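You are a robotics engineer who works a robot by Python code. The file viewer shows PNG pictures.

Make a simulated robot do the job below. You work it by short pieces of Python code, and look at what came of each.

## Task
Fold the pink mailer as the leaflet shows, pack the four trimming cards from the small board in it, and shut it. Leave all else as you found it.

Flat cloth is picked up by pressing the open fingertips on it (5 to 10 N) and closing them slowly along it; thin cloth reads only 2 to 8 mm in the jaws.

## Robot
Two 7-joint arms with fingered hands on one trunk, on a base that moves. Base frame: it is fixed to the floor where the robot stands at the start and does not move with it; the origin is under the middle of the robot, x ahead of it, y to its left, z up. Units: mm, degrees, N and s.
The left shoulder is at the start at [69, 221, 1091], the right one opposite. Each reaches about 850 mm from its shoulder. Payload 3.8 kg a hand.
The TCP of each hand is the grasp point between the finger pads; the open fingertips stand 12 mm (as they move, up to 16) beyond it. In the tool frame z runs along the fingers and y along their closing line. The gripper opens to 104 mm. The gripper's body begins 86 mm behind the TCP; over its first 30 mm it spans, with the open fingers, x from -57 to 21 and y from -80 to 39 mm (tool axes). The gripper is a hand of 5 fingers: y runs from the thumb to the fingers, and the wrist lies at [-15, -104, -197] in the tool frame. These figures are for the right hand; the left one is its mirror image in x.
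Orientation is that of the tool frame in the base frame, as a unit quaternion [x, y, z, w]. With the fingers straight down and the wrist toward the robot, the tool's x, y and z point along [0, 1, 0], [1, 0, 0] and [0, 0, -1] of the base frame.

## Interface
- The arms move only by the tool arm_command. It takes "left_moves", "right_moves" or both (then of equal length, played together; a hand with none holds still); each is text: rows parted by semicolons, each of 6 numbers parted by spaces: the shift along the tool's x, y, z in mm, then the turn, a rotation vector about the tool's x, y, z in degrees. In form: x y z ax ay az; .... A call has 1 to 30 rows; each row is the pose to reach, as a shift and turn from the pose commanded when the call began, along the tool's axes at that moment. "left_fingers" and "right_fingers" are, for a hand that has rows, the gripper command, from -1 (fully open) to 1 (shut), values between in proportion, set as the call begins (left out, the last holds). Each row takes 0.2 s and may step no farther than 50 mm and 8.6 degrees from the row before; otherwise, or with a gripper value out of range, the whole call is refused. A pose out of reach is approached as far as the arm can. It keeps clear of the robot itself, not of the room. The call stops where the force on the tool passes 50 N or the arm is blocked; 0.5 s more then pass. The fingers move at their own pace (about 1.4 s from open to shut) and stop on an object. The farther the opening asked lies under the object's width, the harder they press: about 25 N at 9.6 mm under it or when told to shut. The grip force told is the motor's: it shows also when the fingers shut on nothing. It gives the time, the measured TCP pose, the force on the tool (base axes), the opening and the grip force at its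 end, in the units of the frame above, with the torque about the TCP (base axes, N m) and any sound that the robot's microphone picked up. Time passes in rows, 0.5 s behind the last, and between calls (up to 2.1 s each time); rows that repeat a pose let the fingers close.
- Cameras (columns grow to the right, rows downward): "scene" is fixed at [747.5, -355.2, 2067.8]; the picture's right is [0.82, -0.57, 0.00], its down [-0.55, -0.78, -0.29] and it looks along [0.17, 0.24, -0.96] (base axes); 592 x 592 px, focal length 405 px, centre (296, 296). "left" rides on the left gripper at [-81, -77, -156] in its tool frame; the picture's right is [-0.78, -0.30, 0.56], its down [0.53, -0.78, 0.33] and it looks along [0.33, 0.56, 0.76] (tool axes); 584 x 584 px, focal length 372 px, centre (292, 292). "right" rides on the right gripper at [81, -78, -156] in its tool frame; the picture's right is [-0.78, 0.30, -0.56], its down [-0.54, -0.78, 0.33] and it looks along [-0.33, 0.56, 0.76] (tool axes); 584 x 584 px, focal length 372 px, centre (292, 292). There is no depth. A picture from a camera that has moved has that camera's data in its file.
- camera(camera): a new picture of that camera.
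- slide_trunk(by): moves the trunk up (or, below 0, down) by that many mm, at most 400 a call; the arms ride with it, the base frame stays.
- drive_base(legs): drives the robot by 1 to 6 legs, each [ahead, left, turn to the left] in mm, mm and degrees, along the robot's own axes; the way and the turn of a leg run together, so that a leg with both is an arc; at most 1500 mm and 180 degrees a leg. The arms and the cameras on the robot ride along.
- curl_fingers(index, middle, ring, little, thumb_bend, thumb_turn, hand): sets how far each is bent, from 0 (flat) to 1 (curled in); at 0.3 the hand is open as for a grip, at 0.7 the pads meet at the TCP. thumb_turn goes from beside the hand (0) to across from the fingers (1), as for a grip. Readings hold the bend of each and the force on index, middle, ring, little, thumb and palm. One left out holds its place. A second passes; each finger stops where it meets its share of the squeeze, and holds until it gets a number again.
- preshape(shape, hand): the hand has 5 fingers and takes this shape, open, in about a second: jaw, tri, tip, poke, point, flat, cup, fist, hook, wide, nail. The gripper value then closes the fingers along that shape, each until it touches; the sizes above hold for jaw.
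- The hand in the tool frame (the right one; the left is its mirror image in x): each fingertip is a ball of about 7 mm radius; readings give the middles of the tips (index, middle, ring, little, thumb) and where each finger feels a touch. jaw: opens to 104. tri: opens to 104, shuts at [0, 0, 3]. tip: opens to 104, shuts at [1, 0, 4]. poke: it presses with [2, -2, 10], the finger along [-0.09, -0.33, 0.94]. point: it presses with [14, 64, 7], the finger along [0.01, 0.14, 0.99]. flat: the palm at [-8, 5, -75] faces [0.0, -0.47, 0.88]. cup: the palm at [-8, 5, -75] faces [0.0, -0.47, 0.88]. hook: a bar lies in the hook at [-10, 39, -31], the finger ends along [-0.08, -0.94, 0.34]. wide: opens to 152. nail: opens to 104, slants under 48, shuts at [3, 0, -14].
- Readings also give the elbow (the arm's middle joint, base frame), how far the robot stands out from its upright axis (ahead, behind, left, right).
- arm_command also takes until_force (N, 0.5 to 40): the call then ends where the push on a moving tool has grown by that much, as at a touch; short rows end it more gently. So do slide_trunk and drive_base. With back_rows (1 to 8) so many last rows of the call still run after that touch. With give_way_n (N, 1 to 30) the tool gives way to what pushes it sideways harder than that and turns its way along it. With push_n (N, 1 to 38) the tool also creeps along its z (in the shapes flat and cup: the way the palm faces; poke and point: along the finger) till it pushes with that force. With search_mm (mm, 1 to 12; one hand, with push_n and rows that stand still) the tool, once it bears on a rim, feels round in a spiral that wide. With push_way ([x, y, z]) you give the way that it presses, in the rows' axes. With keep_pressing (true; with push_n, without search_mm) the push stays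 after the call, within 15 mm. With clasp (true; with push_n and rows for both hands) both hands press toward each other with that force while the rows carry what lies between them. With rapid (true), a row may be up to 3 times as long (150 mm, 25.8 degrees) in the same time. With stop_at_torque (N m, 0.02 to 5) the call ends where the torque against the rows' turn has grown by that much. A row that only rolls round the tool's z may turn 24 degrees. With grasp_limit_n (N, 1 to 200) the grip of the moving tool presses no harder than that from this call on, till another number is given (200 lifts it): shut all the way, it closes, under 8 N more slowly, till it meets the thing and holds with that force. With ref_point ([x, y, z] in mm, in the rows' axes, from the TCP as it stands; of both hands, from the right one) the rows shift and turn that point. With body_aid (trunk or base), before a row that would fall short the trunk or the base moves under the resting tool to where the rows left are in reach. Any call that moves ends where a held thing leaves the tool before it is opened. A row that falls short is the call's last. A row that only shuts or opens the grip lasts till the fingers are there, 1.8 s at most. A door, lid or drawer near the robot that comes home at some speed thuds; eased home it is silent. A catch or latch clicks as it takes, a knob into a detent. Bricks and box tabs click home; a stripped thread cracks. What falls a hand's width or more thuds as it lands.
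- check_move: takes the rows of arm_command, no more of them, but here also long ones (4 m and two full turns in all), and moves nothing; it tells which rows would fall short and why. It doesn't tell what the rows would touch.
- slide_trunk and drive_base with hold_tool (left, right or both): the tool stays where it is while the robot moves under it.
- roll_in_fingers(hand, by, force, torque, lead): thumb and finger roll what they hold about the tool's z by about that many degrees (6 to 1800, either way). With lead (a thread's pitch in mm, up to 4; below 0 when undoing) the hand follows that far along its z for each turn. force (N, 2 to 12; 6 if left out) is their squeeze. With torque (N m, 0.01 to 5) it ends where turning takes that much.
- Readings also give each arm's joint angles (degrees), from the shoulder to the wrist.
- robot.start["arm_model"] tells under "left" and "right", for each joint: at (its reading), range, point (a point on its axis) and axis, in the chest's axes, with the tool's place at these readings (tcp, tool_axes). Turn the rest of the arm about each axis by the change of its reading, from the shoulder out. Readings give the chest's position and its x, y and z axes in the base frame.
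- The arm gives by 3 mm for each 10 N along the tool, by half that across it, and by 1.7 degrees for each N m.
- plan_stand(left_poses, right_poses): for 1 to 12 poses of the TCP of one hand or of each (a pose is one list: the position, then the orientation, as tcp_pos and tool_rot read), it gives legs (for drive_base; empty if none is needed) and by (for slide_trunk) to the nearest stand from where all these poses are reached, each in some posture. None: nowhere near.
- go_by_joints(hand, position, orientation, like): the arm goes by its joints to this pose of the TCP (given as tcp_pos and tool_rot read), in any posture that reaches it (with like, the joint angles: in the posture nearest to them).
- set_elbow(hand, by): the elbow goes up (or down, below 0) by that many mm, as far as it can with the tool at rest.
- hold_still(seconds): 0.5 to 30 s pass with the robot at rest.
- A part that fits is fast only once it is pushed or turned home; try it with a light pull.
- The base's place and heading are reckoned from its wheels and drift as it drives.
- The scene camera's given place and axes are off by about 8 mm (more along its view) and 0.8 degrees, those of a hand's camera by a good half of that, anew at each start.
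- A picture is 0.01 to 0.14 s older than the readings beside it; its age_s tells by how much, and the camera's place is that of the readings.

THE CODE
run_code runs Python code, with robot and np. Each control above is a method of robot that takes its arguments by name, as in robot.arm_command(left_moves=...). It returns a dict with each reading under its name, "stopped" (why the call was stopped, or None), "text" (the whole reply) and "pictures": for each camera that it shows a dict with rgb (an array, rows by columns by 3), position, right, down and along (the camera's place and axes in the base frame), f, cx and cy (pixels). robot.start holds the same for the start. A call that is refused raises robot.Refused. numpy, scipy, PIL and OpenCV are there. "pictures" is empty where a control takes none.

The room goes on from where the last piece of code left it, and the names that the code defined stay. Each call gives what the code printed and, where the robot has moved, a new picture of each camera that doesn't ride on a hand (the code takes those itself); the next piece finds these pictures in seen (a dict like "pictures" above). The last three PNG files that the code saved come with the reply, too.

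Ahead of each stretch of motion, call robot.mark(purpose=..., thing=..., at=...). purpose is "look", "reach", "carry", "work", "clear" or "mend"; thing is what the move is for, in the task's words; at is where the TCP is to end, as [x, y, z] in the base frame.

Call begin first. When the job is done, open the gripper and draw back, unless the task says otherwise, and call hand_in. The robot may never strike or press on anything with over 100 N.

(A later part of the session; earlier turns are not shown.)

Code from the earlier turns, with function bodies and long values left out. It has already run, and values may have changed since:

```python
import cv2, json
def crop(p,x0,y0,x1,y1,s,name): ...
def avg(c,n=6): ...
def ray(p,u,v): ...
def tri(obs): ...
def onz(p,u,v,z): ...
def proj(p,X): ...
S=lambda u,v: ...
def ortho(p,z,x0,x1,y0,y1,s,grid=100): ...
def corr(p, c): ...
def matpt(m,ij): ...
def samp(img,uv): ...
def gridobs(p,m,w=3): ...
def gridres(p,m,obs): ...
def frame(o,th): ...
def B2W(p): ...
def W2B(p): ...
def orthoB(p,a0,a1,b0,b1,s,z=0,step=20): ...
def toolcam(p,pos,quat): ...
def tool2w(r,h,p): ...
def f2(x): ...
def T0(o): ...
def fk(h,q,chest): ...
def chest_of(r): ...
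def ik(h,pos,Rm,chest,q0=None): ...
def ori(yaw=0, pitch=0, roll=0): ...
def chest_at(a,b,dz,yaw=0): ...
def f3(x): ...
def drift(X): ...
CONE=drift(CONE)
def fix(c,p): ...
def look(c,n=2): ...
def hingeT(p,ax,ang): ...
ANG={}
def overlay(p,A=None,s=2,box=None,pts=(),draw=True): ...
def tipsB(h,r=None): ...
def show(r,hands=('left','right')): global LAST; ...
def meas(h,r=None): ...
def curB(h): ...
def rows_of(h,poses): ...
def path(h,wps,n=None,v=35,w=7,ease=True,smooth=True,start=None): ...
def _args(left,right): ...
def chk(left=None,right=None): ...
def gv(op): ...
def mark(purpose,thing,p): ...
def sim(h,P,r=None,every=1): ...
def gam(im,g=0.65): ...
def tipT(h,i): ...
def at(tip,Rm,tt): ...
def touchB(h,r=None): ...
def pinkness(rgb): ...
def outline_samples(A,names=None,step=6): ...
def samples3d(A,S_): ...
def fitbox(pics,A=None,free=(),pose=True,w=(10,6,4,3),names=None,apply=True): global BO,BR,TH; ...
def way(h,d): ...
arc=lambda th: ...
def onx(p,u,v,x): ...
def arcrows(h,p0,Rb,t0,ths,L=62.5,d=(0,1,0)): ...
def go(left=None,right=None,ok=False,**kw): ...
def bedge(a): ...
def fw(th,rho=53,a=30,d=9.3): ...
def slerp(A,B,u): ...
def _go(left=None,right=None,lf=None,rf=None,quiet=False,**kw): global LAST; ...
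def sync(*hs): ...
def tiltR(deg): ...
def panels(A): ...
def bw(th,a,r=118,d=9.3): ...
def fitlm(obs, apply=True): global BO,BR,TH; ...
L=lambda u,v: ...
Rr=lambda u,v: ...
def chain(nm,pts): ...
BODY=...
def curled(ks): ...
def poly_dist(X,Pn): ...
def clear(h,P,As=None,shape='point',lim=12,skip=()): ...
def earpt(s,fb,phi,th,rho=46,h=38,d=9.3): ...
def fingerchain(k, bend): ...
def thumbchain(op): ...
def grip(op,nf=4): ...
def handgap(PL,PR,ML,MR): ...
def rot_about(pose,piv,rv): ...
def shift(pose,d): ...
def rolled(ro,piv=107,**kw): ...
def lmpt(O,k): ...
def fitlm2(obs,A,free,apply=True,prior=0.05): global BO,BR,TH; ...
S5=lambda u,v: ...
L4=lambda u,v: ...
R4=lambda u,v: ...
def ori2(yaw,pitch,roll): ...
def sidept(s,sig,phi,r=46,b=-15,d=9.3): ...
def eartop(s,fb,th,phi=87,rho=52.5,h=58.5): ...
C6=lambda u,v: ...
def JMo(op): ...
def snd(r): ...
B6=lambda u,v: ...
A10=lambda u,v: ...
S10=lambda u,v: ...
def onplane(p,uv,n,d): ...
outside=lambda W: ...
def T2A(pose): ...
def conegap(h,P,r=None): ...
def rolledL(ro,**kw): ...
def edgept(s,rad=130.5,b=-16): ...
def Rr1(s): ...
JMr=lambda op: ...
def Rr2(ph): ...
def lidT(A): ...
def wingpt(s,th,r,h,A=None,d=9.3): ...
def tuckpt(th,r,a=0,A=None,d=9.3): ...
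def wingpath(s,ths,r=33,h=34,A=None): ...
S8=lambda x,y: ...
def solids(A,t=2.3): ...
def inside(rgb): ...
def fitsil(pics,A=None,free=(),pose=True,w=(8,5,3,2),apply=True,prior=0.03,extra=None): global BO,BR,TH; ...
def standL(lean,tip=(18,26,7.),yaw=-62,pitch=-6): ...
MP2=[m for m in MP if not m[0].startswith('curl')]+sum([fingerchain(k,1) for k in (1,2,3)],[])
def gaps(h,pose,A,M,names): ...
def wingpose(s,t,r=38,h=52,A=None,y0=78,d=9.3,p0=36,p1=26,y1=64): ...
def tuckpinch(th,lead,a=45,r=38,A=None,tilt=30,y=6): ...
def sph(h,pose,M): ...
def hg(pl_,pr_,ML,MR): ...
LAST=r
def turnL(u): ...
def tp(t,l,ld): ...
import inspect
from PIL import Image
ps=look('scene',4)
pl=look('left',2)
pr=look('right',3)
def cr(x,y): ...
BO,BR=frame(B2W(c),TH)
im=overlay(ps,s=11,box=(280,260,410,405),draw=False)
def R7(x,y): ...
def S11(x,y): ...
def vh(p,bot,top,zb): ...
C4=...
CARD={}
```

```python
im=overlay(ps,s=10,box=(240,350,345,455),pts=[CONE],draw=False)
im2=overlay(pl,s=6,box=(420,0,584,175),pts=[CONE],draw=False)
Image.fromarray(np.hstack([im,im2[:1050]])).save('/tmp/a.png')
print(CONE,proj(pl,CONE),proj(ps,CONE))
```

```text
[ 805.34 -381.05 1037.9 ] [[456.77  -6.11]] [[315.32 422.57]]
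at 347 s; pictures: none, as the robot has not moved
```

View /tmp/a.png

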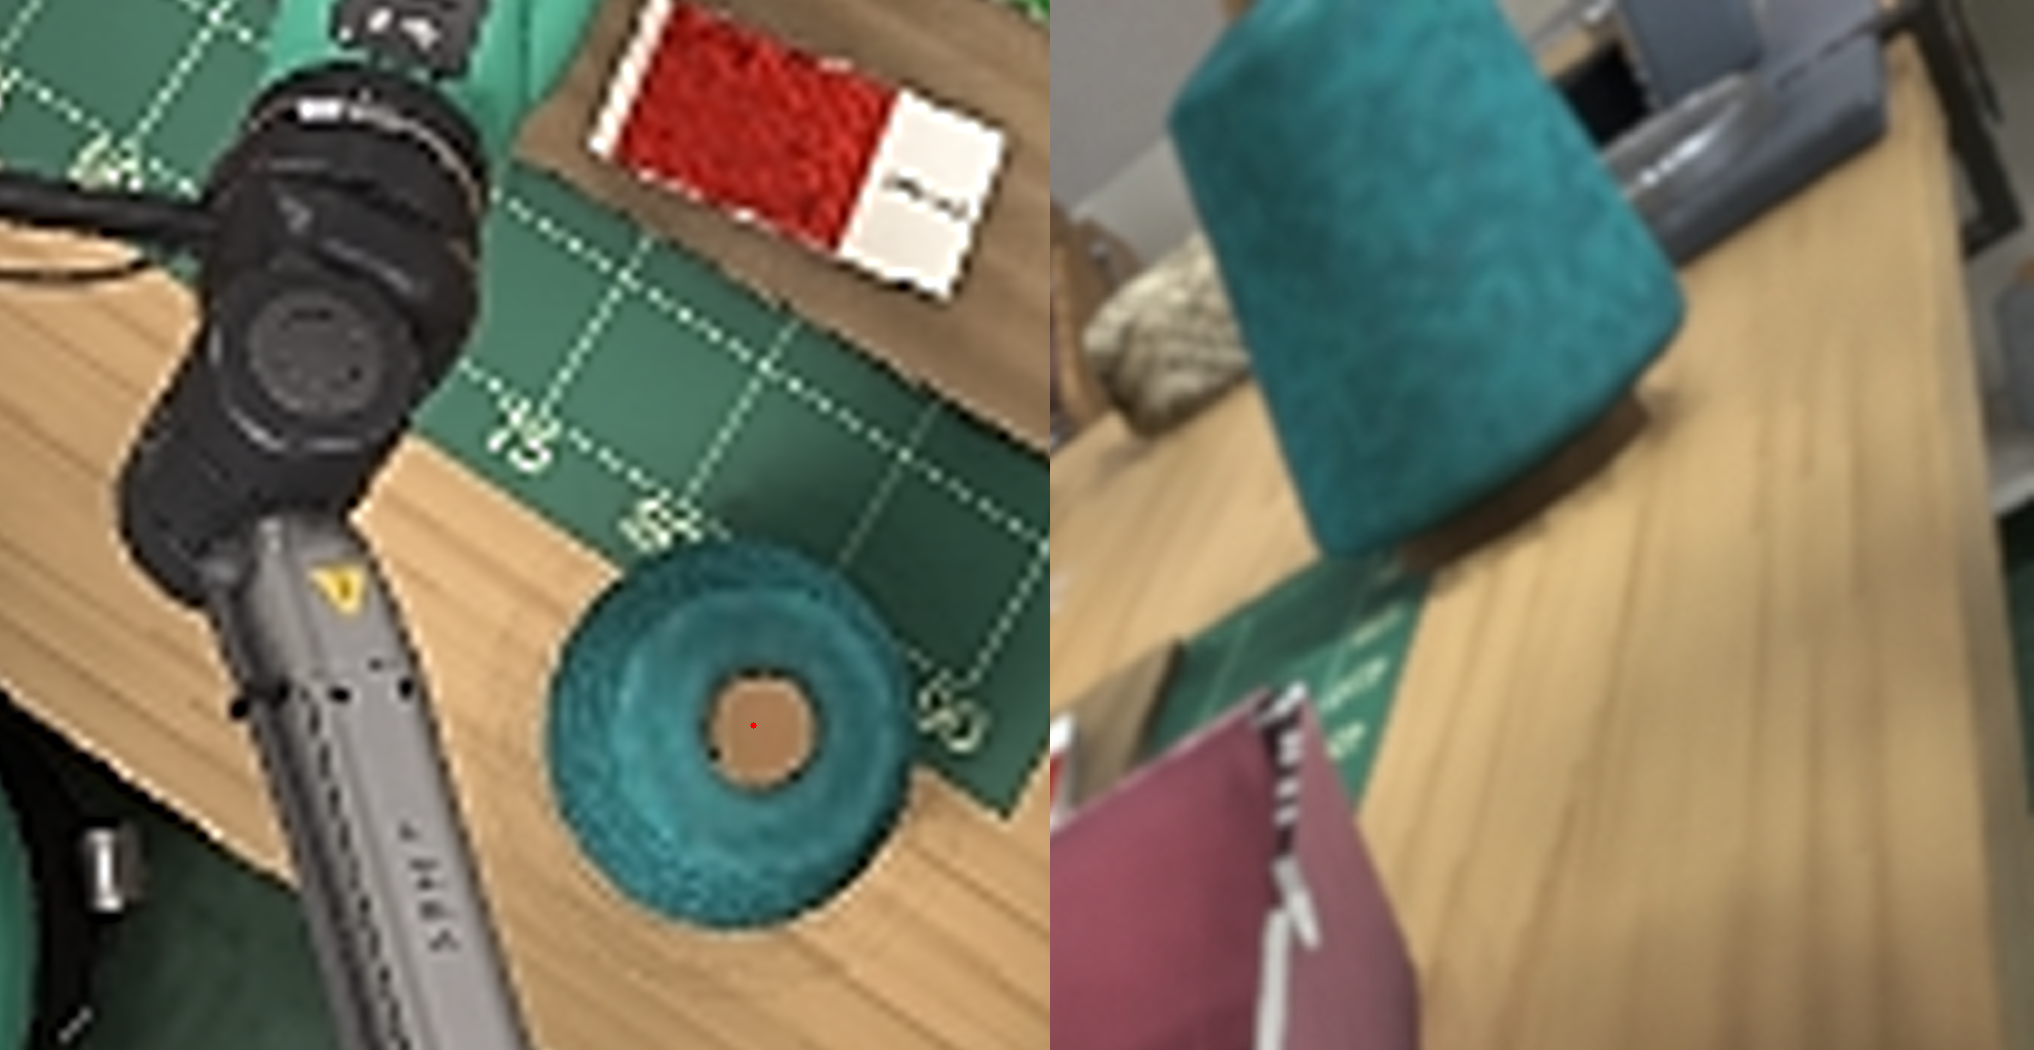

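```python
def conegap(h,P,r=None):
    r=r or LAST;q=np.array(r[h+'_joint angles']);ch=chest_of(r);c=W2B(CONE);o=[]
    S=np.array([(c[0]+rr*np.cos(t),c[1]+rr*np.sin(t),z) for z,rr in [(15,50),(50,46),(90,42),(122,38),(135,25),(155,14)] for t in np.linspace(0,2*np.pi,24,endpoint=False)])
    for p,Rm in P:
        q,e,pts=ik(h,B2W(p),BR@Rm,ch,q);E=W2B(pts[3]);Wr=W2B(pts[5]);X=np.array([Wr+(E-Wr)*u for u in np.linspace(0,1,20)]);rr=np.interp(np.linspace(0,1,20),[0,0.12,0.2,0.7,1],[50,48,28,36,55])
        T=np.array([m[1] for m in BODY])*([1,1,1] if h=='right' else [-1,1,1]);X=np.vstack([X,p+T@Rm.T]);rr=np.r_[rr,[m[2] for m in BODY]]
        o.append(int((np.linalg.norm(X[:,None]-S[None],axis=2)-rr[:,None]).min()))
    print('cone gap',o)
c,y=CARD['red'];c=c+[1.5,-1.7,0]
PR=path('right',[((c[0]-8,c[1]+3,75),ori(y,2,0)),((c[0],c[1],34),ori(y,0,0))],v=35,w=7);conegap('right',PR);sim('right',PR);chk(right=PR)
mark('reach','red trimming card',PR[-1][0])
r=show(robot.preshape(shape='tri',hand='right'),('right',));print(r['right_fingertips'])
r=show(go(right=PR,rf=gv(66)),('right',));print(r['right_fingertips'],tipsB('right') if False else '')
pr=look('right',2);ps=look('scene',2)
def cardpoly(c,y,z=None,L_=110,W_=50):
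    u=np.array([np.cos(np.radians(y)),np.sin(np.radians(y)),0]);v=np.array([-u[1],u[0],0]);c=np.array(c,float)
    if z is not None:c[2]=z
    return [B2W(c+u*i*L_/2+v*j*W_/2) for i,j in((-1,-1),(1,-1),(1,1),(-1,1))]
Image.fromarray(np.hstack([overlay(pr,s=1.6,draw=False,pts=cardpoly(c,y)),overlay(ps,s=5.84,box=(240,310,400,470),draw=False)[:934]])).save('/tmp/a.png')
```

```text
cone gap [109, 99, 90, 80, 72, 55, 37]
1 [277.  59. 132.] 0.0 [ 11. 104. -31. 126.  27. -27.  81.] elbow [ 469. -350.  431.] d 338
2 [305.  57. 124.] 0.0 [  7. 108. -29. 122.  34. -23.  77.] elbow [ 463. -347.  452.] d 353
3 [331.  55. 111.] 0.0 [ -0. 112. -26. 118.  41. -18.  74.] elbow [ 455. -336.  471.] d 371
4 [352.  53.  94.] 0.0 [ -9. 117. -22. 114.  47. -15.  72.] elbow [ 444. -317.  487.] d 389
5 [364.  51.  77.] 0.0 [-18. 121. -18. 111.  51. -12.  72.] elbow [ 431. -294.  497.] d 403
6 [370.  49.  57.] 0.0 [-23. 120. -16. 108.  51. -11.  71.] elbow [ 433. -286.  486.] d 413
7 [372.  48.  34.] 0.0 [-28. 117. -12. 106.  50. -12.  70.] elbow [ 437. -280.  468.] d 422
check: every row is in reach
right fingertips at the last pose, as now bent (base frame): [[950.0, -238.0, 913.0], [960.0, -252.0, 913.0], [969.0, -267.0, 917.0], [977.0, -278.0, 931.0], [878.0, -290.0, 914.0]]
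t 347.5 stopped: None
 right: tcp [246.8  60.  134.3] ypr [ 4.2 19.8  3.8] F [-0.1 -0.5  0.3] open 96.9 ff [0.1, 0.0, 0.1, 0.1, 0.0, 0.1] elbow [ 473. -344.  406.] q [ 12.  99. -30. 129.  22. -33.  82.]
[[9.6, 55.0, 4.8], [-8.7, 59.3, 3.6], [-25.4, -8.2, -51.0], [-36.3, -9.5, -57.6], [0.4, -58.6, 0.9]]
t 349.6 stopped: None
  > right joints allow a turn about the tool's z of: [140.0, -100.0]
 right: tcp [371.3  46.8  35.9] ypr [ 2.  -0.4 -0.2] F [0.4 0.9 0. ] open 66.8 ff [0.0, 0.1, 0.1, 0.0, 0.1, 0.0] elbow [ 440. -285.  466.] q [-26. 116. -13. 107.  54. -13.  66.]
t 349.6 stopped: None
  > right joints allow a turn about the tool's z of: [140.0, -100.0]
 right: tcp [371.3  46.8  35.9] ypr [ 2.  -0.4 -0.2] F [0.4 0.9 0. ] open 66.8 ff [0.0, 0.1, 0.1, 0.0, 0.1, 0.0] elbow [ 440. -285.  466.] q [-26. 116. -13. 107.  54. -13.  66.]
[[8.3, 40.5, 3.0], [-9.1, 40.2, 4.0], [-24.7, -7.3, -56.6], [-35.8, -8.3, -62.4], [-0.5, -41.0, 2.9]]
at 350 s; pictures: scene, a.png
```

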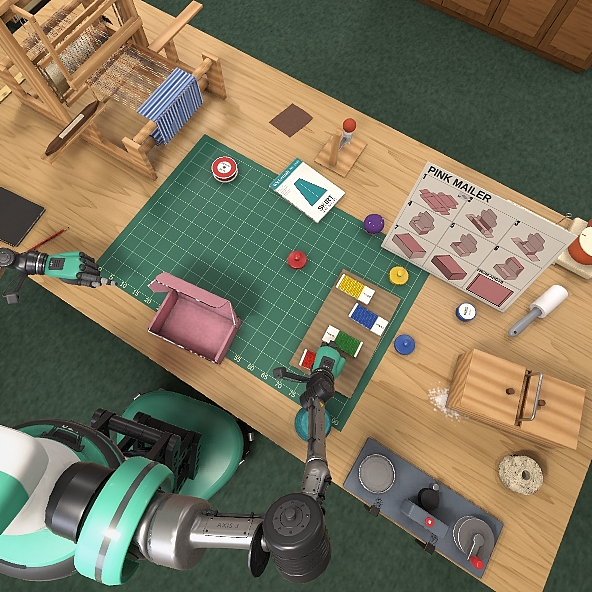

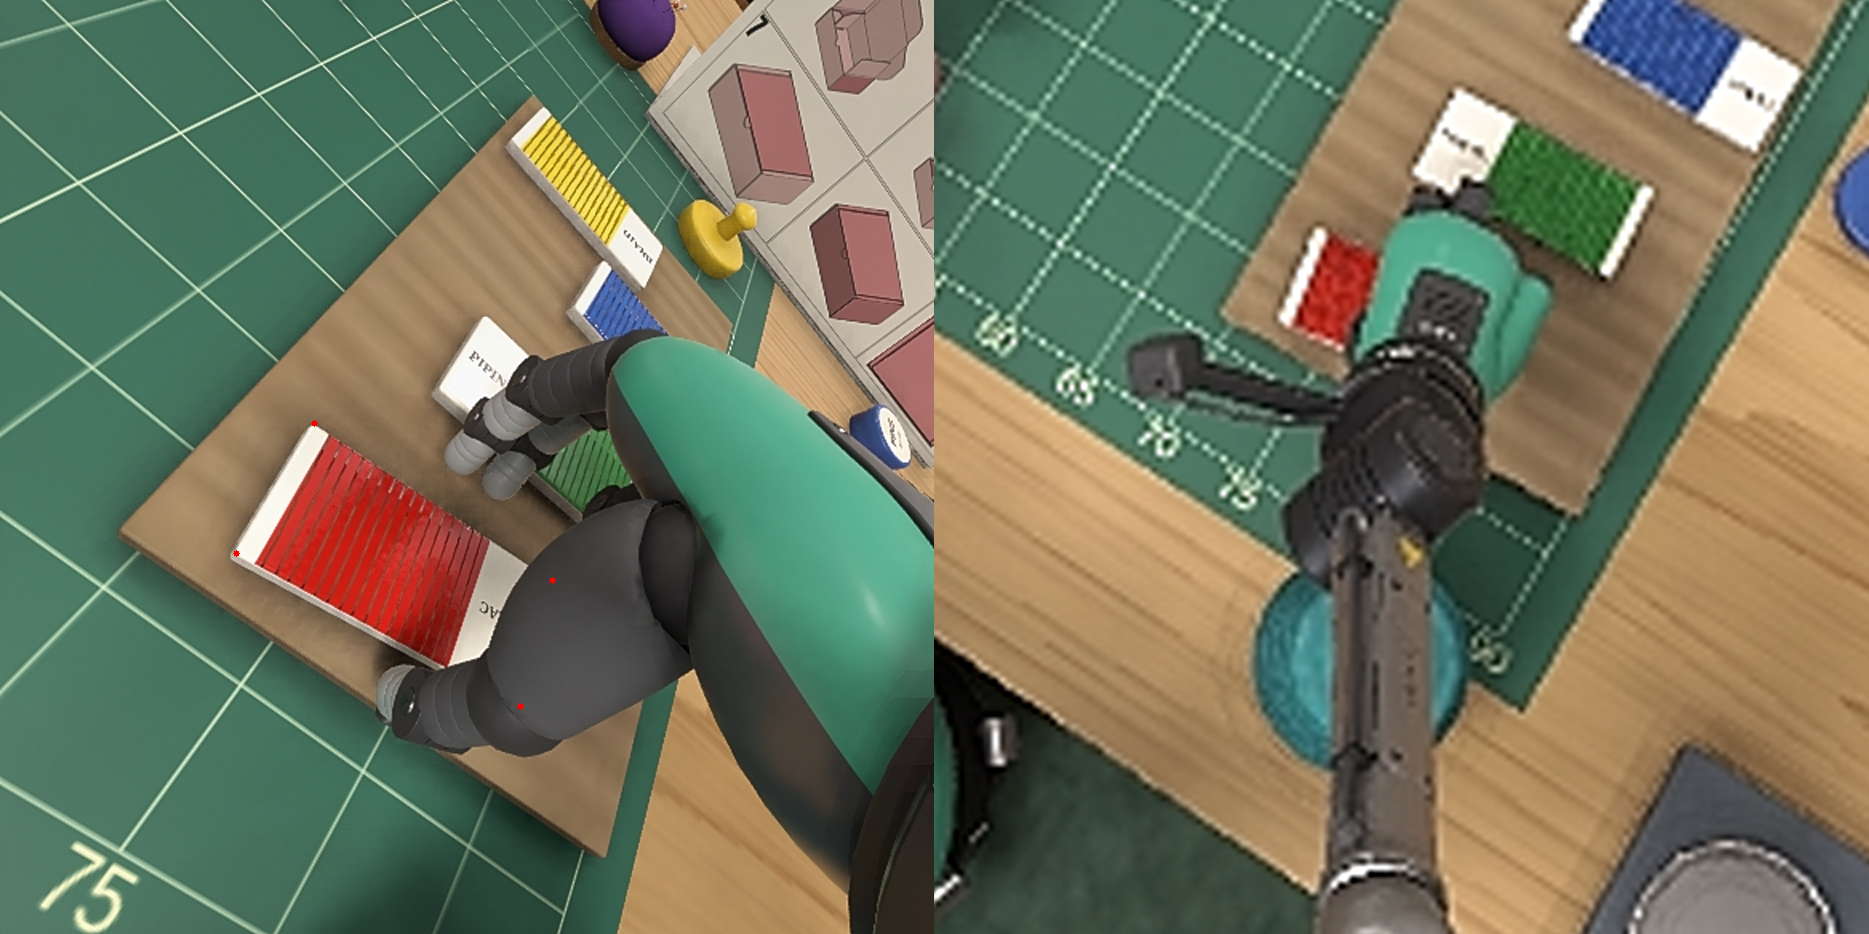

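```python
Rm=ori(y,0.3,0)
PR=[(np.array([c[0]+0.5,c[1]+0.8,z]),Rm) for z in (29,24,20.5,18,16,14,12,10)]
conegap('right',PR)
mark('reach','red trimming card',PR[4][0])
r=go(right=PR,until_force=2)
print(curB('right')[0])
```

```text
cone gap [32, 28, 25, 23, 21, 19, 18, 16]
t 351.2 stopped: stopped in row 6 (right hand): the force on the tool changed by as much as was asked; the commanded pose now lies on the row's line, as far along as the tool got
  > right joints allow a turn about the tool's z of: [130.0, -90.0]
  > stopped in row 6 (right hand): the force on the tool changed by as much as was asked; the commanded pose now lies on the row's line, as far along as the tool got
  > right_touch: [-, [-12.7, 38.9, 12.6], -, -, -]
 right: tcp [371.8  48.4  18.8] ypr [2. 0. 0.] F [0.3 0.3 1.5] open 66.7 ff [0.1, 0.8, 0.0, 0.0, 0.0, 0.0] elbow [ 448. -289.  445.] q [-30. 112.  -9. 105.  50. -15.  65.]
[371.78  48.41  18.8 ]
at 351 s; pictures: scene
```

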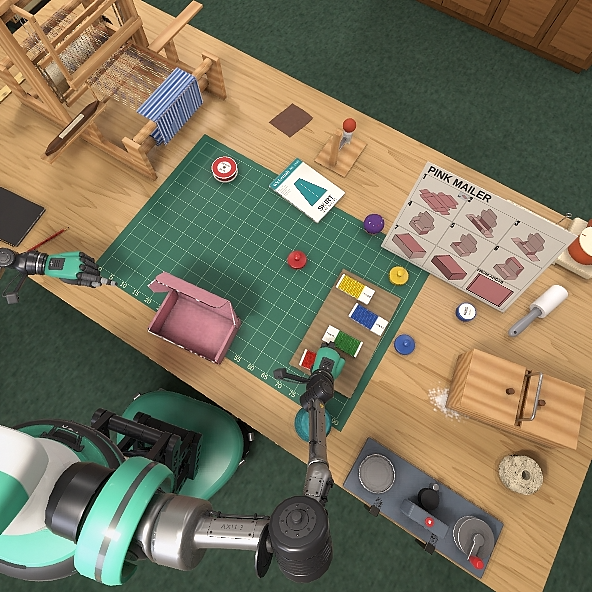

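```python
p0=curB('right')
r=go(right=[shift(p0,(0,0,-0.5))],rf=1,grasp_limit_n=14)
print(r['right_fingertips'],r['right_gripper_force'])
pr=look('right',2)
Image.fromarray(overlay(pr,s=2.5,draw=False,pts=cardpoly(c,y))).save('/tmp/a.png')
```

```text
t 352.5 stopped: None
  > right joints allow a turn about the tool's z of: [130.0, -90.0]
  > right_touch: [[8.6, 22.4, 3.9], [-9.0, 23.2, 4.7], -, -, [0.9, -29.2, 4.9]]
 right: tcp [371.8  48.2  18.8] ypr [2. 0. 0.] F [ 0.2 -0.5  1.8] open 45.9 ff [2.7, 1.8, 0.0, 0.1, 5.6, 0.0] elbow [ 448. -289.  445.] q [-30. 112.  -9. 105.  50. -15.  65.]
[[8.6, 28.4, 3.8], [-8.3, 28.6, 4.0], [-24.7, -7.3, -56.6], [-35.8, -8.3, -62.4], [0.4, -33.3, 3.0]] 13.9
at 352 s; pictures: scene, a.png
```

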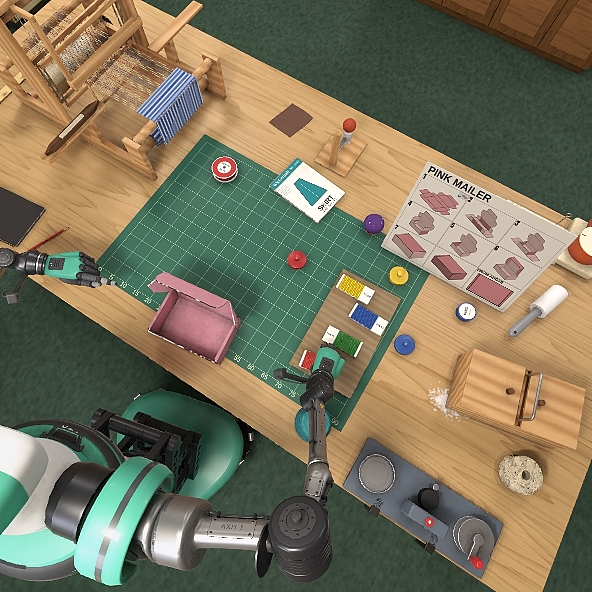

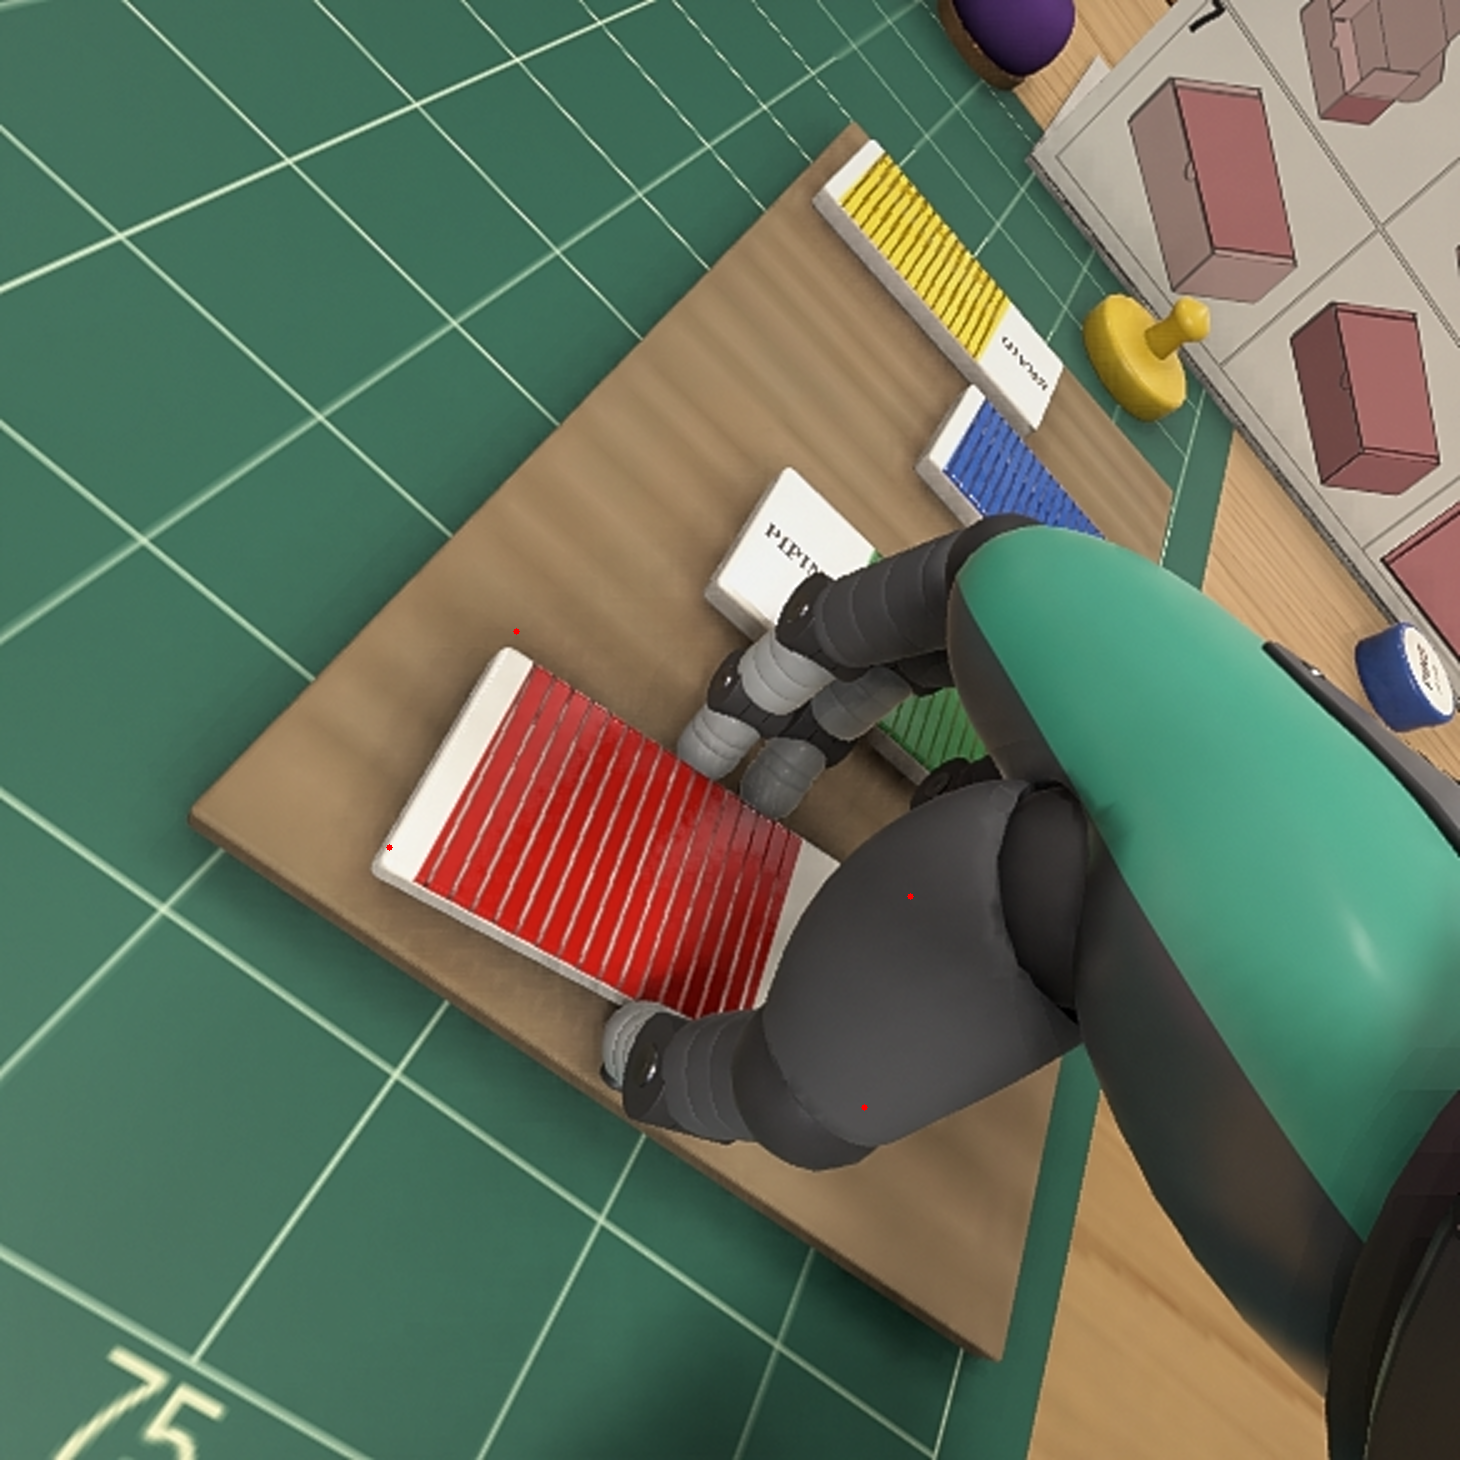

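```python
p0=curB('right')
mark('carry','red trimming card',(0,3,14))
r=go(right=[shift(p0,(0,0,5)),shift(p0,(-2,-1,14)),shift(p0,(-8,-3,26))])
print(r['right_fingertips'],r['right_gripper_force'])
pr2=look('right',2)
Image.fromarray(np.hstack([overlay(pr,s=4,draw=False,box=(130,230,370,490)),overlay(pr2,s=4,draw=False,box=(130,230,370,490))])).save('/tmp/a.png')
```

```text
t 353.6 stopped: None
  > right joints allow a turn about the tool's z of: [150.0, -110.0]
  > right_touch: [[9.4, 23.6, 4.8], [-7.8, 24.2, 4.0], -, -, [0.0, -25.8, 2.4]]
 right: tcp [363.6  43.2  45.2] ypr [1.8 0.  0. ] F [ 0.3  0.4 -0.9] open 44.4 ff [7.2, 6.6, 0.0, 0.1, 13.7, 0.0] elbow [ 440. -292.  469.] q [-22. 116. -15. 109.  54. -15.  66.]
[[8.9, 28.4, 3.5], [-8.5, 28.5, 3.7], [-24.4, -5.7, -65.5], [-37.5, -7.7, -68.4], [-0.9, -31.0, 3.1]] 14.2
at 354 s; pictures: scene, a.png
```

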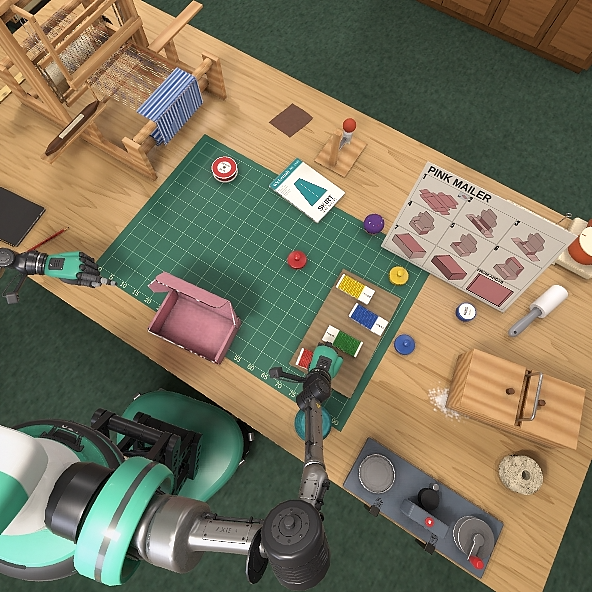

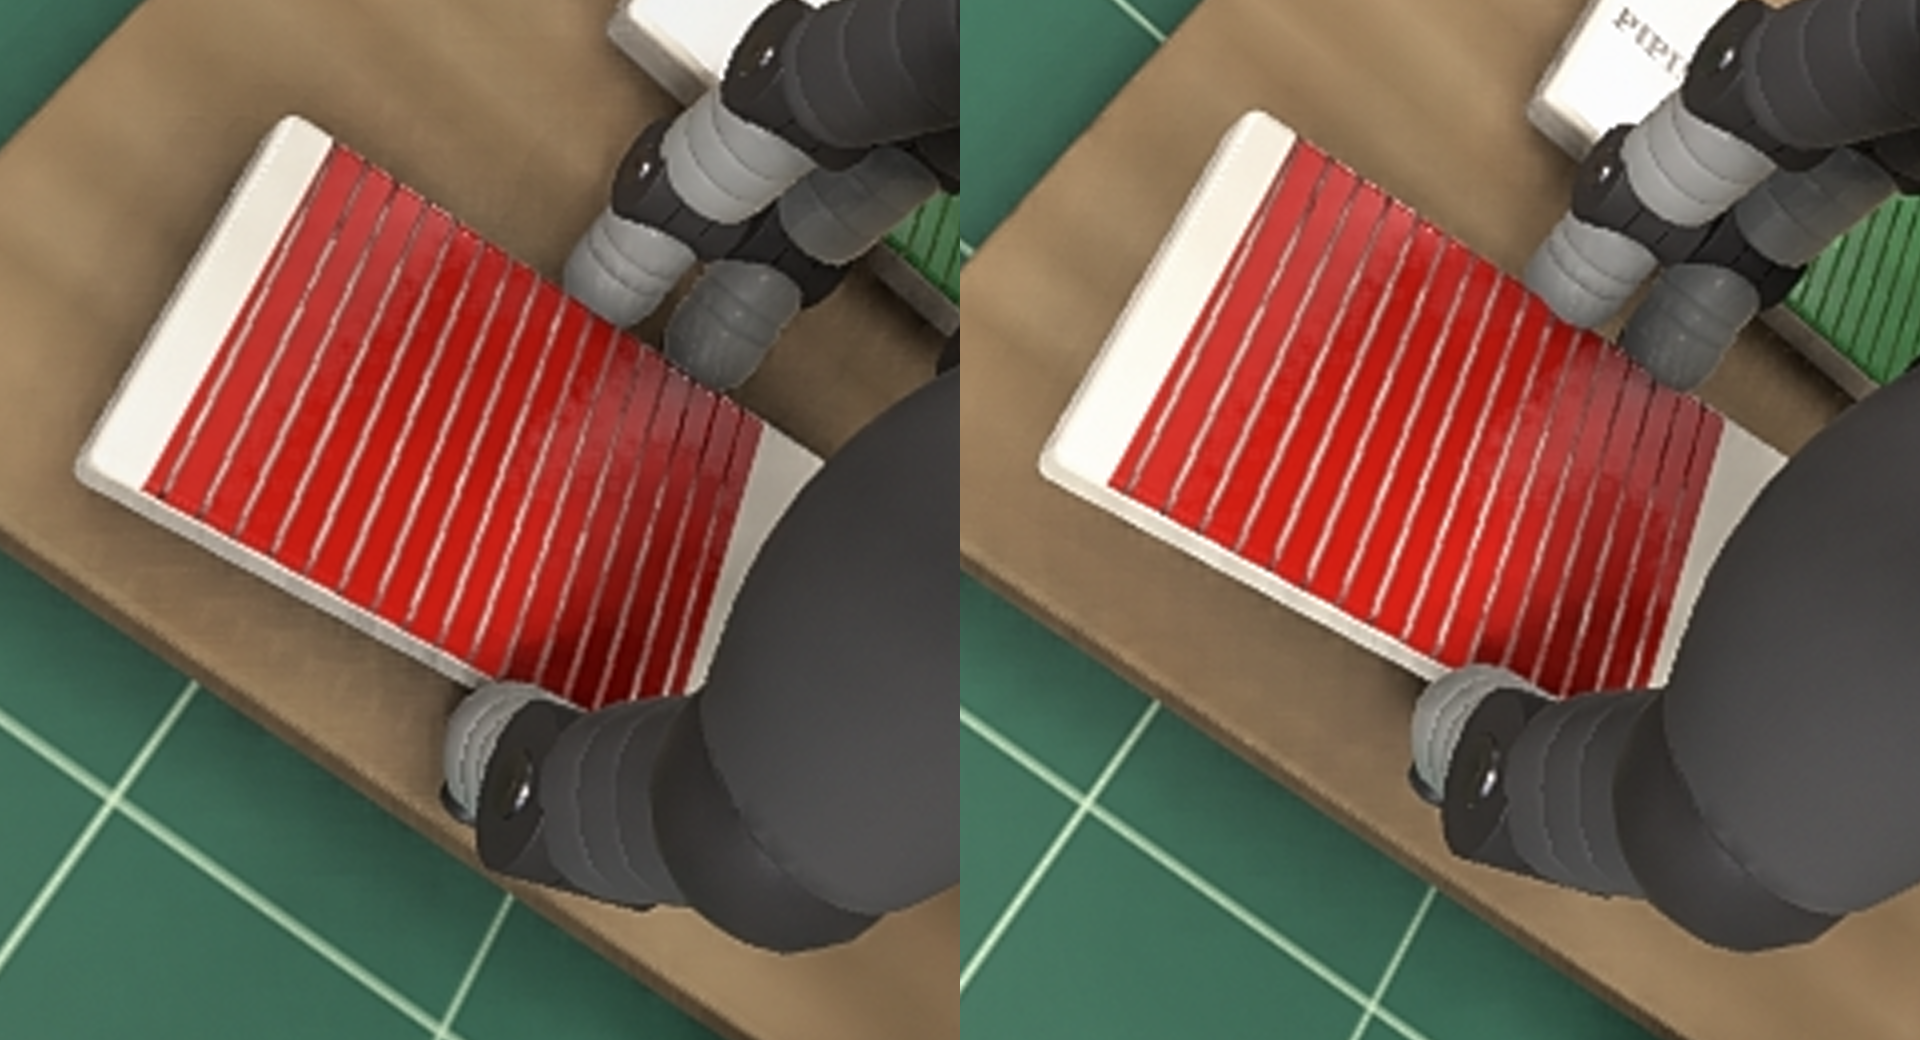

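```python
def cardM(): return [('card',np.array([x,y_,8.]),5) for x in np.linspace(-50,50,11) for y_ in (-21,0,20)]
MT=grip(47,2)+cardM()
def toBox(z,start=None,pre=()):
    wp=list(pre)+[((270,-15,82),ori(1,0,0)),((170,-42,96),ori(0,0,0)),((60,-40,96),ori(0,0,0)),((8,-8,88),ori(0,0,0)),((0,2,50),ori(0,0.3,0)),((0,2,z),ori(0,0.3,0))]
    return path('right',wp,v=40,w=7,start=start)
PR=toBox(20);print(len(PR));sim('right',PR);conegap('right',PR);clear('right',PR,ANG,MT,lim=20);chk(right=PR)
handgap([curB('left')]*len(PR),PR,MP2,MT)
```

```text
14
1 [344.  28.  55.] 0.0 [-15. 115. -19. 115.  50. -19.  69.] elbow [ 445. -306.  473.] d 384
2 [322.  12.  66.] 0.0 [ -9. 115. -22. 121.  46. -24.  73.] elbow [ 447. -317.  477.] d 357
3 [297.  -3.  75.] 0.0 [ -6. 115. -23. 127.  44. -28.  77.] elbow [ 448. -324.  480.] d 331
4 [268. -16.  82.] 0.0 [ -5. 114. -21. 132.  42. -34.  80.] elbow [ 450. -326.  477.] d 307
5 [236. -28.  89.] 0.0 [ -7. 112. -15. 137.  41. -42.  83.] elbow [ 453. -322.  466.] d 284
6 [199. -39.  94.] 0.0 [-18. 112.  -2. 141.  41. -49.  88.] elbow [ 448. -302.  461.] d 266
7 [160. -42.  96.] 0.0 [-32. 120.  13. 142.  40. -53.  99.] elbow [ 422. -260.  479.] d 261
8 [121. -42.  96.] 0.0 [-41. 129.  24. 141.  42. -55. 108.] elbow [ 387. -220.  493.] d 265
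9 [ 82. -41.  96.] 0.0 [-47. 137.  32. 139.  46. -58. 114.] elbow [ 351. -189.  499.] d 276
10 [ 48. -37.  96.] 0.0 [-51. 144.  38. 135.  49. -60. 117.] elbow [ 317. -167.  501.] d 292
11 [ 17. -16.  92.] 0.0 [-59. 147.  46. 128.  51. -63. 114.] elbow [ 301. -147.  477.] d 325
12 [ 4. -3. 79.] 0.0 [-66. 147.  51. 124.  49. -66. 111.] elbow [ 299. -135.  448.] d 345
13 [ 0.  2. 47.] 15.9 [-66. 147.  46. 123.  45. -59. 114.] elbow [ 300. -135.  445.] d 350
14 [ 0.  2. 20.] 29.1 [-66. 147.  42. 122.  40. -54. 117.] elbow [ 301. -136.  444.] d 352
cone gap [58, 68, 82, 99, 121, 150, 183, 220, 255, 289, 281, 256, 251, 246]
1 [344.  28.  55.] low f0T 41 []
2 [322.  12.  66.] low f0T 51 []
3 [297.  -3.  75.] low f0T 60 []
4 [268. -16.  82.] low f0T 68 []
5 [236. -28.  89.] low f0T 74 []
6 [199. -39.  94.] low f0T 80 []
7 [160. -42.  96.] low f0T 81 ['sR:card 18', 'tR:card 18', 'iR:card 20']
8 [121. -42.  96.] low f0T 81 ['wR:f1 15', 'sR:f0T 18', 'tR:f0T 18', 'iR:card 18']
9 [ 82. -41.  96.] low f0T 81 ['sR:card 18', 'tR:f1T 18', 'iR:f1T 18']
10 [ 48. -37.  96.] low f0T 81 ['sR:card 19', 'tR:card 18', 'iR:card 18']
11 [ 17. -16.  92.] low f0T 77 []
12 [ 4. -3. 79.] low f0T 64 ['lid:f0 18']
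13 [ 0.  2. 47.] low f0T 33 ['back:f0 18', 'lid:f0 13']
14 [ 0.  2. 20.] low f0T 6 ['base:f0T 5', 'back:f0 12', 'lid:f0 14']
check: every row is in reach
right fingertips at the last pose, as now bent (base frame): [[711.0, 54.0, 897.0], [720.0, 40.0, 897.0], [698.0, 8.0, 966.0], [703.0, -3.0, 970.0], [664.0, 17.0, 898.0]]
hands: ['idxT-camT 463', 'idxT-camT 445', 'idxT-camT 426', 'idxT-camT 403', 'idxT-camT 377', 'idxT-camT 348', 'idxT-camT 316', 'idxT-camT 282', 'idxT-card 250', 'idxT-card 216', 'idxT-card 186', 'idx-camT 166', 'idxT-camT 147', 'idxT-camT 136']
at 354 s; pictures: scene
```

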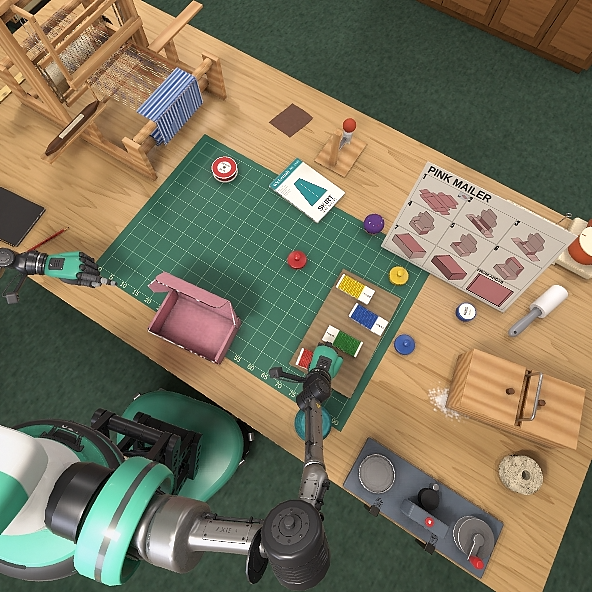

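```python
r=go(right=PR)
pr=look('right',2);pl=look('left',1)
Image.fromarray(np.hstack([overlay(pl,s=1.6),overlay(pr,s=1.6)])).save('/tmp/a.png')
```

```text
t 357.6 stopped: None
  > right joints allow a turn about the tool's z of: [40.0, -240.0]
  > right_touch: [[8.9, 24.1, 3.9], [-7.9, 23.4, 3.1], -, -, [0.8, -27.2, 3.3]]
 right: tcp [ 0.8  1.3 18.3] ypr [ 0.1  0.2 -0.4] F [0.3 0.5 0.7] open 44.2 ff [7.3, 6.3, 0.0, 0.0, 13.6, 0.0] elbow [ 305. -242.  147.] q [ 31.  32. -53. 118.   8. -90.  63.]
at 358 s; pictures: scene, a.png
```

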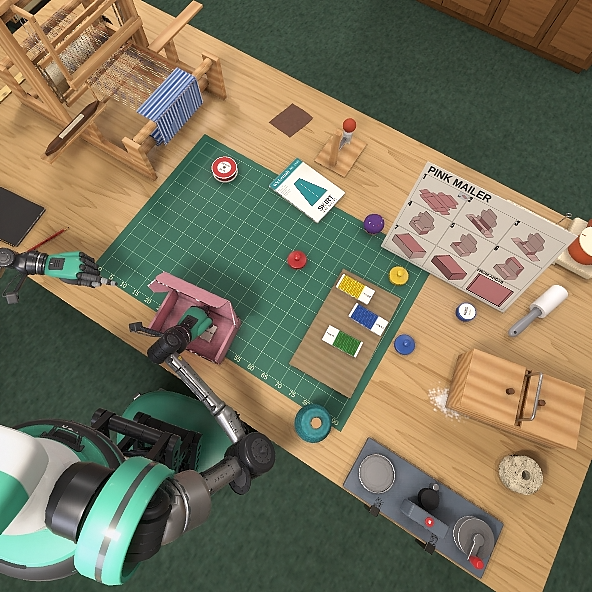

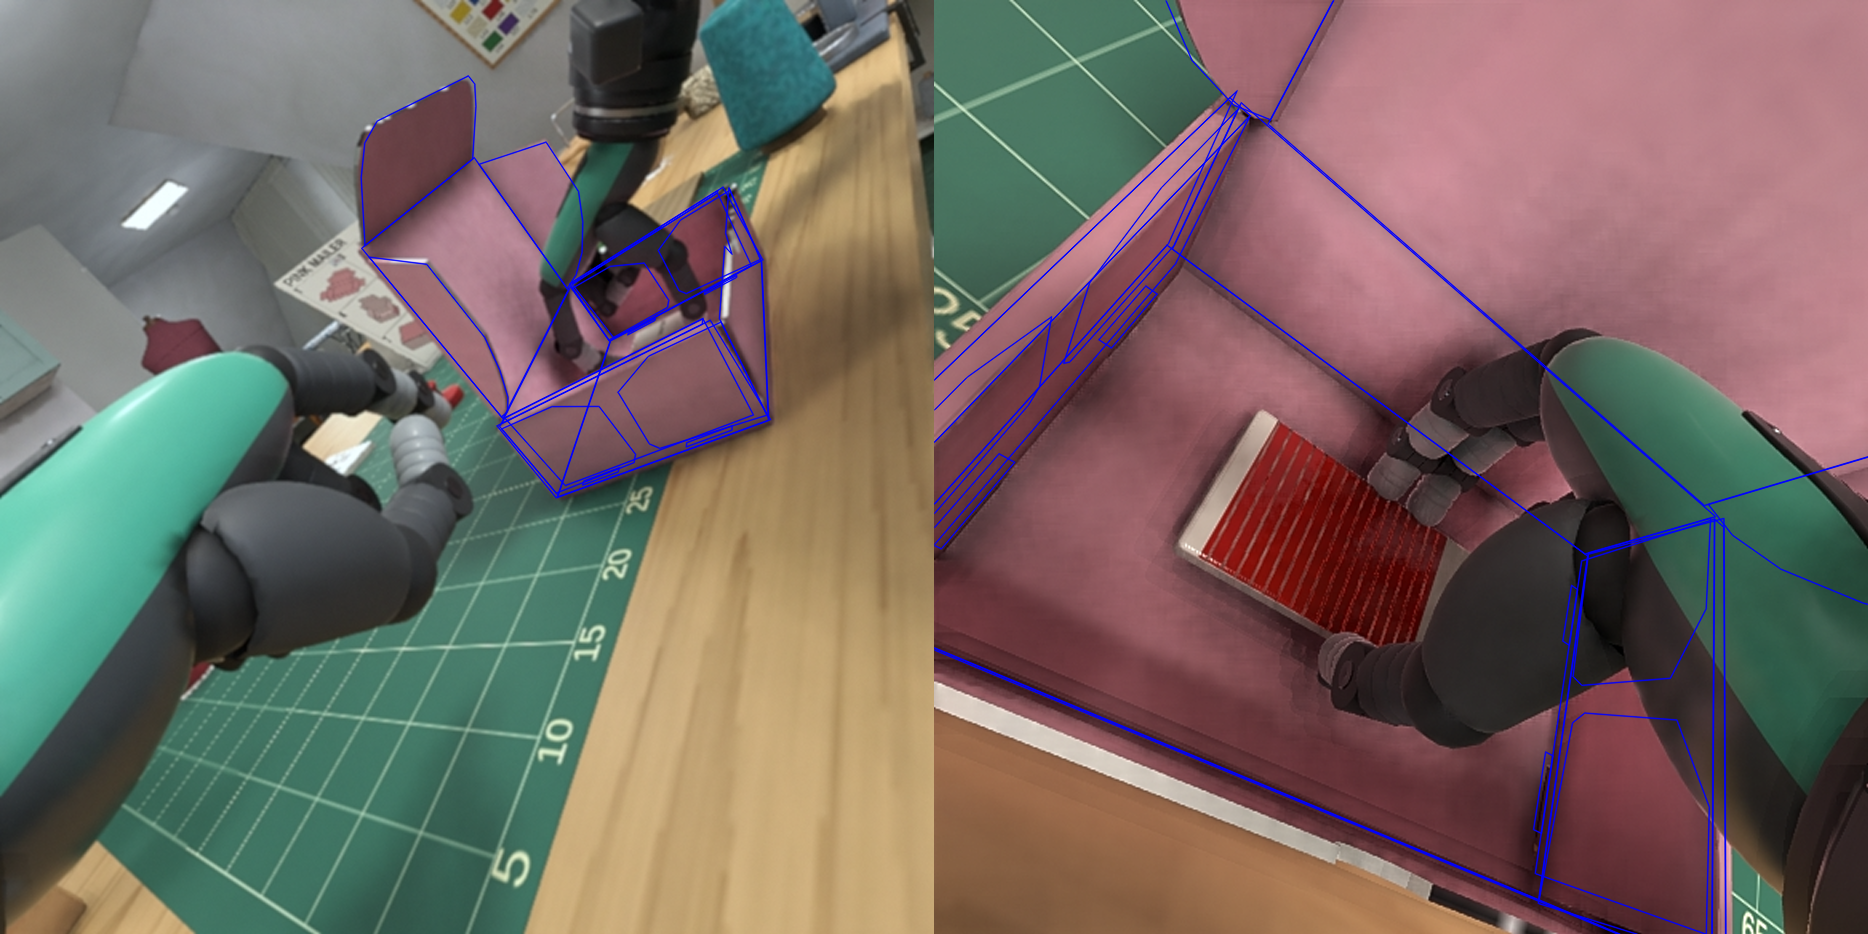

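```python
Rm=ori(0,0.3,0);p0=curB('right');print(p0[0])
PR=[(np.array([0,2,z]),Rm) for z in (17,15,13,11,9,7)]
r=go(right=PR,until_force=2)
print(curB('right')[0],r['right_fingertips'])
c,y=CARD['green'];c=c+[1.5,-1,0]
def fromBox(c,y,z=80):
    p0=curB('right')
    P=[p0,shift(p0,(0,0,12))]
    wp=[((2,0,60),ori(0,0,0)),((15,-18,88),ori(0,0,0)),((70,-42,96),ori(0,0,0)),((175,-38,98),ori(0,0,0)),((290,c[1]*0.45,104),ori(y/2,0,0)),((c[0]-4,c[1]-4,z),ori(y,0.5,0))]
    return P+path('right',wp,v=42,w=7,start=P[-1])
PR=fromBox(c,y);print(len(PR));sim('right',PR);conegap('right',PR);clear('right',PR[:12],ANG,grip(64,2),lim=20);chk(right=PR)
```

```text
[ 0.  2. 20.]
t 358.9 stopped: stopped in row 4 (right hand): the force on the tool changed by as much as was asked; the commanded pose now lies on the row's line, as far along as the tool got
  > right joints allow a turn about the tool's z of: [40.0, -240.0]
  > stopped in row 4 (right hand): the force on the tool changed by as much as was asked; the commanded pose now lies on the row's line, as far along as the tool got
  > right_touch: [[9.0, 22.0, 4.0], [-7.9, 22.9, 2.8], -, -, [0.9, -27.2, 4.0]]
 right: tcp [ 0.5  2.5 12.5] ypr [-0.   0.5 -0.2] F [-0.7  0.4  1.1] open 43.8 ff [7.0, 6.6, 0.1, 0.0, 14.7, 0.0] elbow [ 304. -245.  146.] q [ 30.  32. -54. 117.   8. -89.  63.]
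[ 0.53  2.48 12.5 ] [[8.9, 28.4, 3.5], [-8.0, 28.3, 1.8], [-25.4, -4.5, -65.3], [-36.1, -6.6, -70.1], [-0.3, -31.7, 3.5]]
17
1 [ 1.  2. 12.] 0.0 [ 30.  32. -54. 117.   8. -89.  63.] elbow [ 305. -247.  148.] d 374
2 [ 1.  2. 24.] 0.0 [ 31.  32. -53. 118.   9. -90.  63.] elbow [ 304. -244.  150.] d 369
3 [ 2.  1. 54.] 0.0 [ 33.  32. -51. 121.  12. -95.  61.] elbow [ 303. -235.  155.] d 357
4 [  9. -11.  81.] 0.0 [ 34.  33. -49. 126.  14. -99.  61.] elbow [ 308. -232.  160.] d 336
5 [ 29. -28.  92.] 0.0 [  31.   37.  -46.  132.   16. -101.   61.] elbow [ 328. -243.  164.] d 309
6 [ 63. -41.  96.] 0.0 [ 27.  44. -42. 137.  19. -99.  62.] elbow [ 362. -265.  177.] d 282
7 [100. -42.  97.] 0.0 [ 22.  53. -35. 140.  25. -93.  61.] elbow [ 397. -287.  199.] d 270
8 [141. -40.  97.] 0.0 [ 15.  63. -27. 141.  31. -85.  61.] elbow [ 433. -313.  237.] d 263
9 [179. -37.  98.] 0.0 [  8.  77. -20. 141.  38. -73.  64.] elbow [ 463. -332.  300.] d 264
10 [212. -20. 100.] 0.0 [  6.  88. -19. 137.  44. -63.  66.] elbow [ 472. -336.  353.] d 283
11 [241.  11. 102.] 0.0 [  8.  88. -18. 130.  48. -59.  59.] elbow [ 472. -336.  352.] d 317
12 [270.  44. 104.] 0.0 [ 12.  83. -18. 122.  51. -60.  50.] elbow [ 468. -331.  329.] d 354
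13 [298.  68. 104.] 0.0 [ 14.  80. -18. 115.  54. -59.  43.] elbow [ 465. -326.  317.] d 385
14 [326.  87. 101.] 0.0 [ 17.  78. -19. 108.  56. -58.  37.] elbow [ 462. -322.  308.] d 412
15 [352. 105.  95.] 0.0 [ 19.  75. -20. 102.  57. -57.  31.] elbow [ 458. -316.  297.] d 438
16 [377. 120.  88.] 0.0 [ 22.  72. -20.  95.  58. -56.  25.] elbow [ 453. -309.  287.] d 463
17 [402. 134.  80.] 0.0 [ 25.  69. -21.  88.  59. -56.  19.] elbow [ 446. -300.  277.] d 487
cone gap [88, 86, 81, 78, 76, 84, 107, 144, 168, 148, 140, 132, 122, 113, 106, 98, 89]
1 [ 1.  2. 12.] low f0T -1 ['base:f0T -2', 'front:th 15', 'back:f0 9', 'lid:f1 13']
2 [ 1.  2. 24.] low f0T 11 ['base:f0T 10', 'front:th 17', 'back:f0 9', 'lid:f0 9']
3 [ 2.  1. 54.] low f0T 40 ['back:f0 15', 'lid:f0 11']
4 [  9. -11.  81.] low f0T 67 ['front:thT 18']
5 [ 29. -28.  92.] low f0T 78 ['front:thT 19']
6 [ 63. -41.  96.] low f0T 82 []
7 [100. -42.  97.] low f0T 83 ['sR:f1T 18', 'tR:f1T 18', 'iR:f0T 19']
8 [141. -40.  97.] low f0T 84 ['wR:f0 11']
9 [179. -37.  98.] low f0T 84 []
10 [212. -20. 100.] low f0T 86 []
11 [241.  11. 102.] low f0T 88 []
12 [270.  44. 104.] low f0T 90 []
check: every row is in reach
right fingertips at the last pose, as now bent (base frame): [[1027.0, -229.0, 959.0], [1035.0, -245.0, 960.0], [1013.0, -274.0, 1029.0], [1016.0, -286.0, 1033.0], [977.0, -263.0, 960.0]]
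at 359 s; pictures: scene
```

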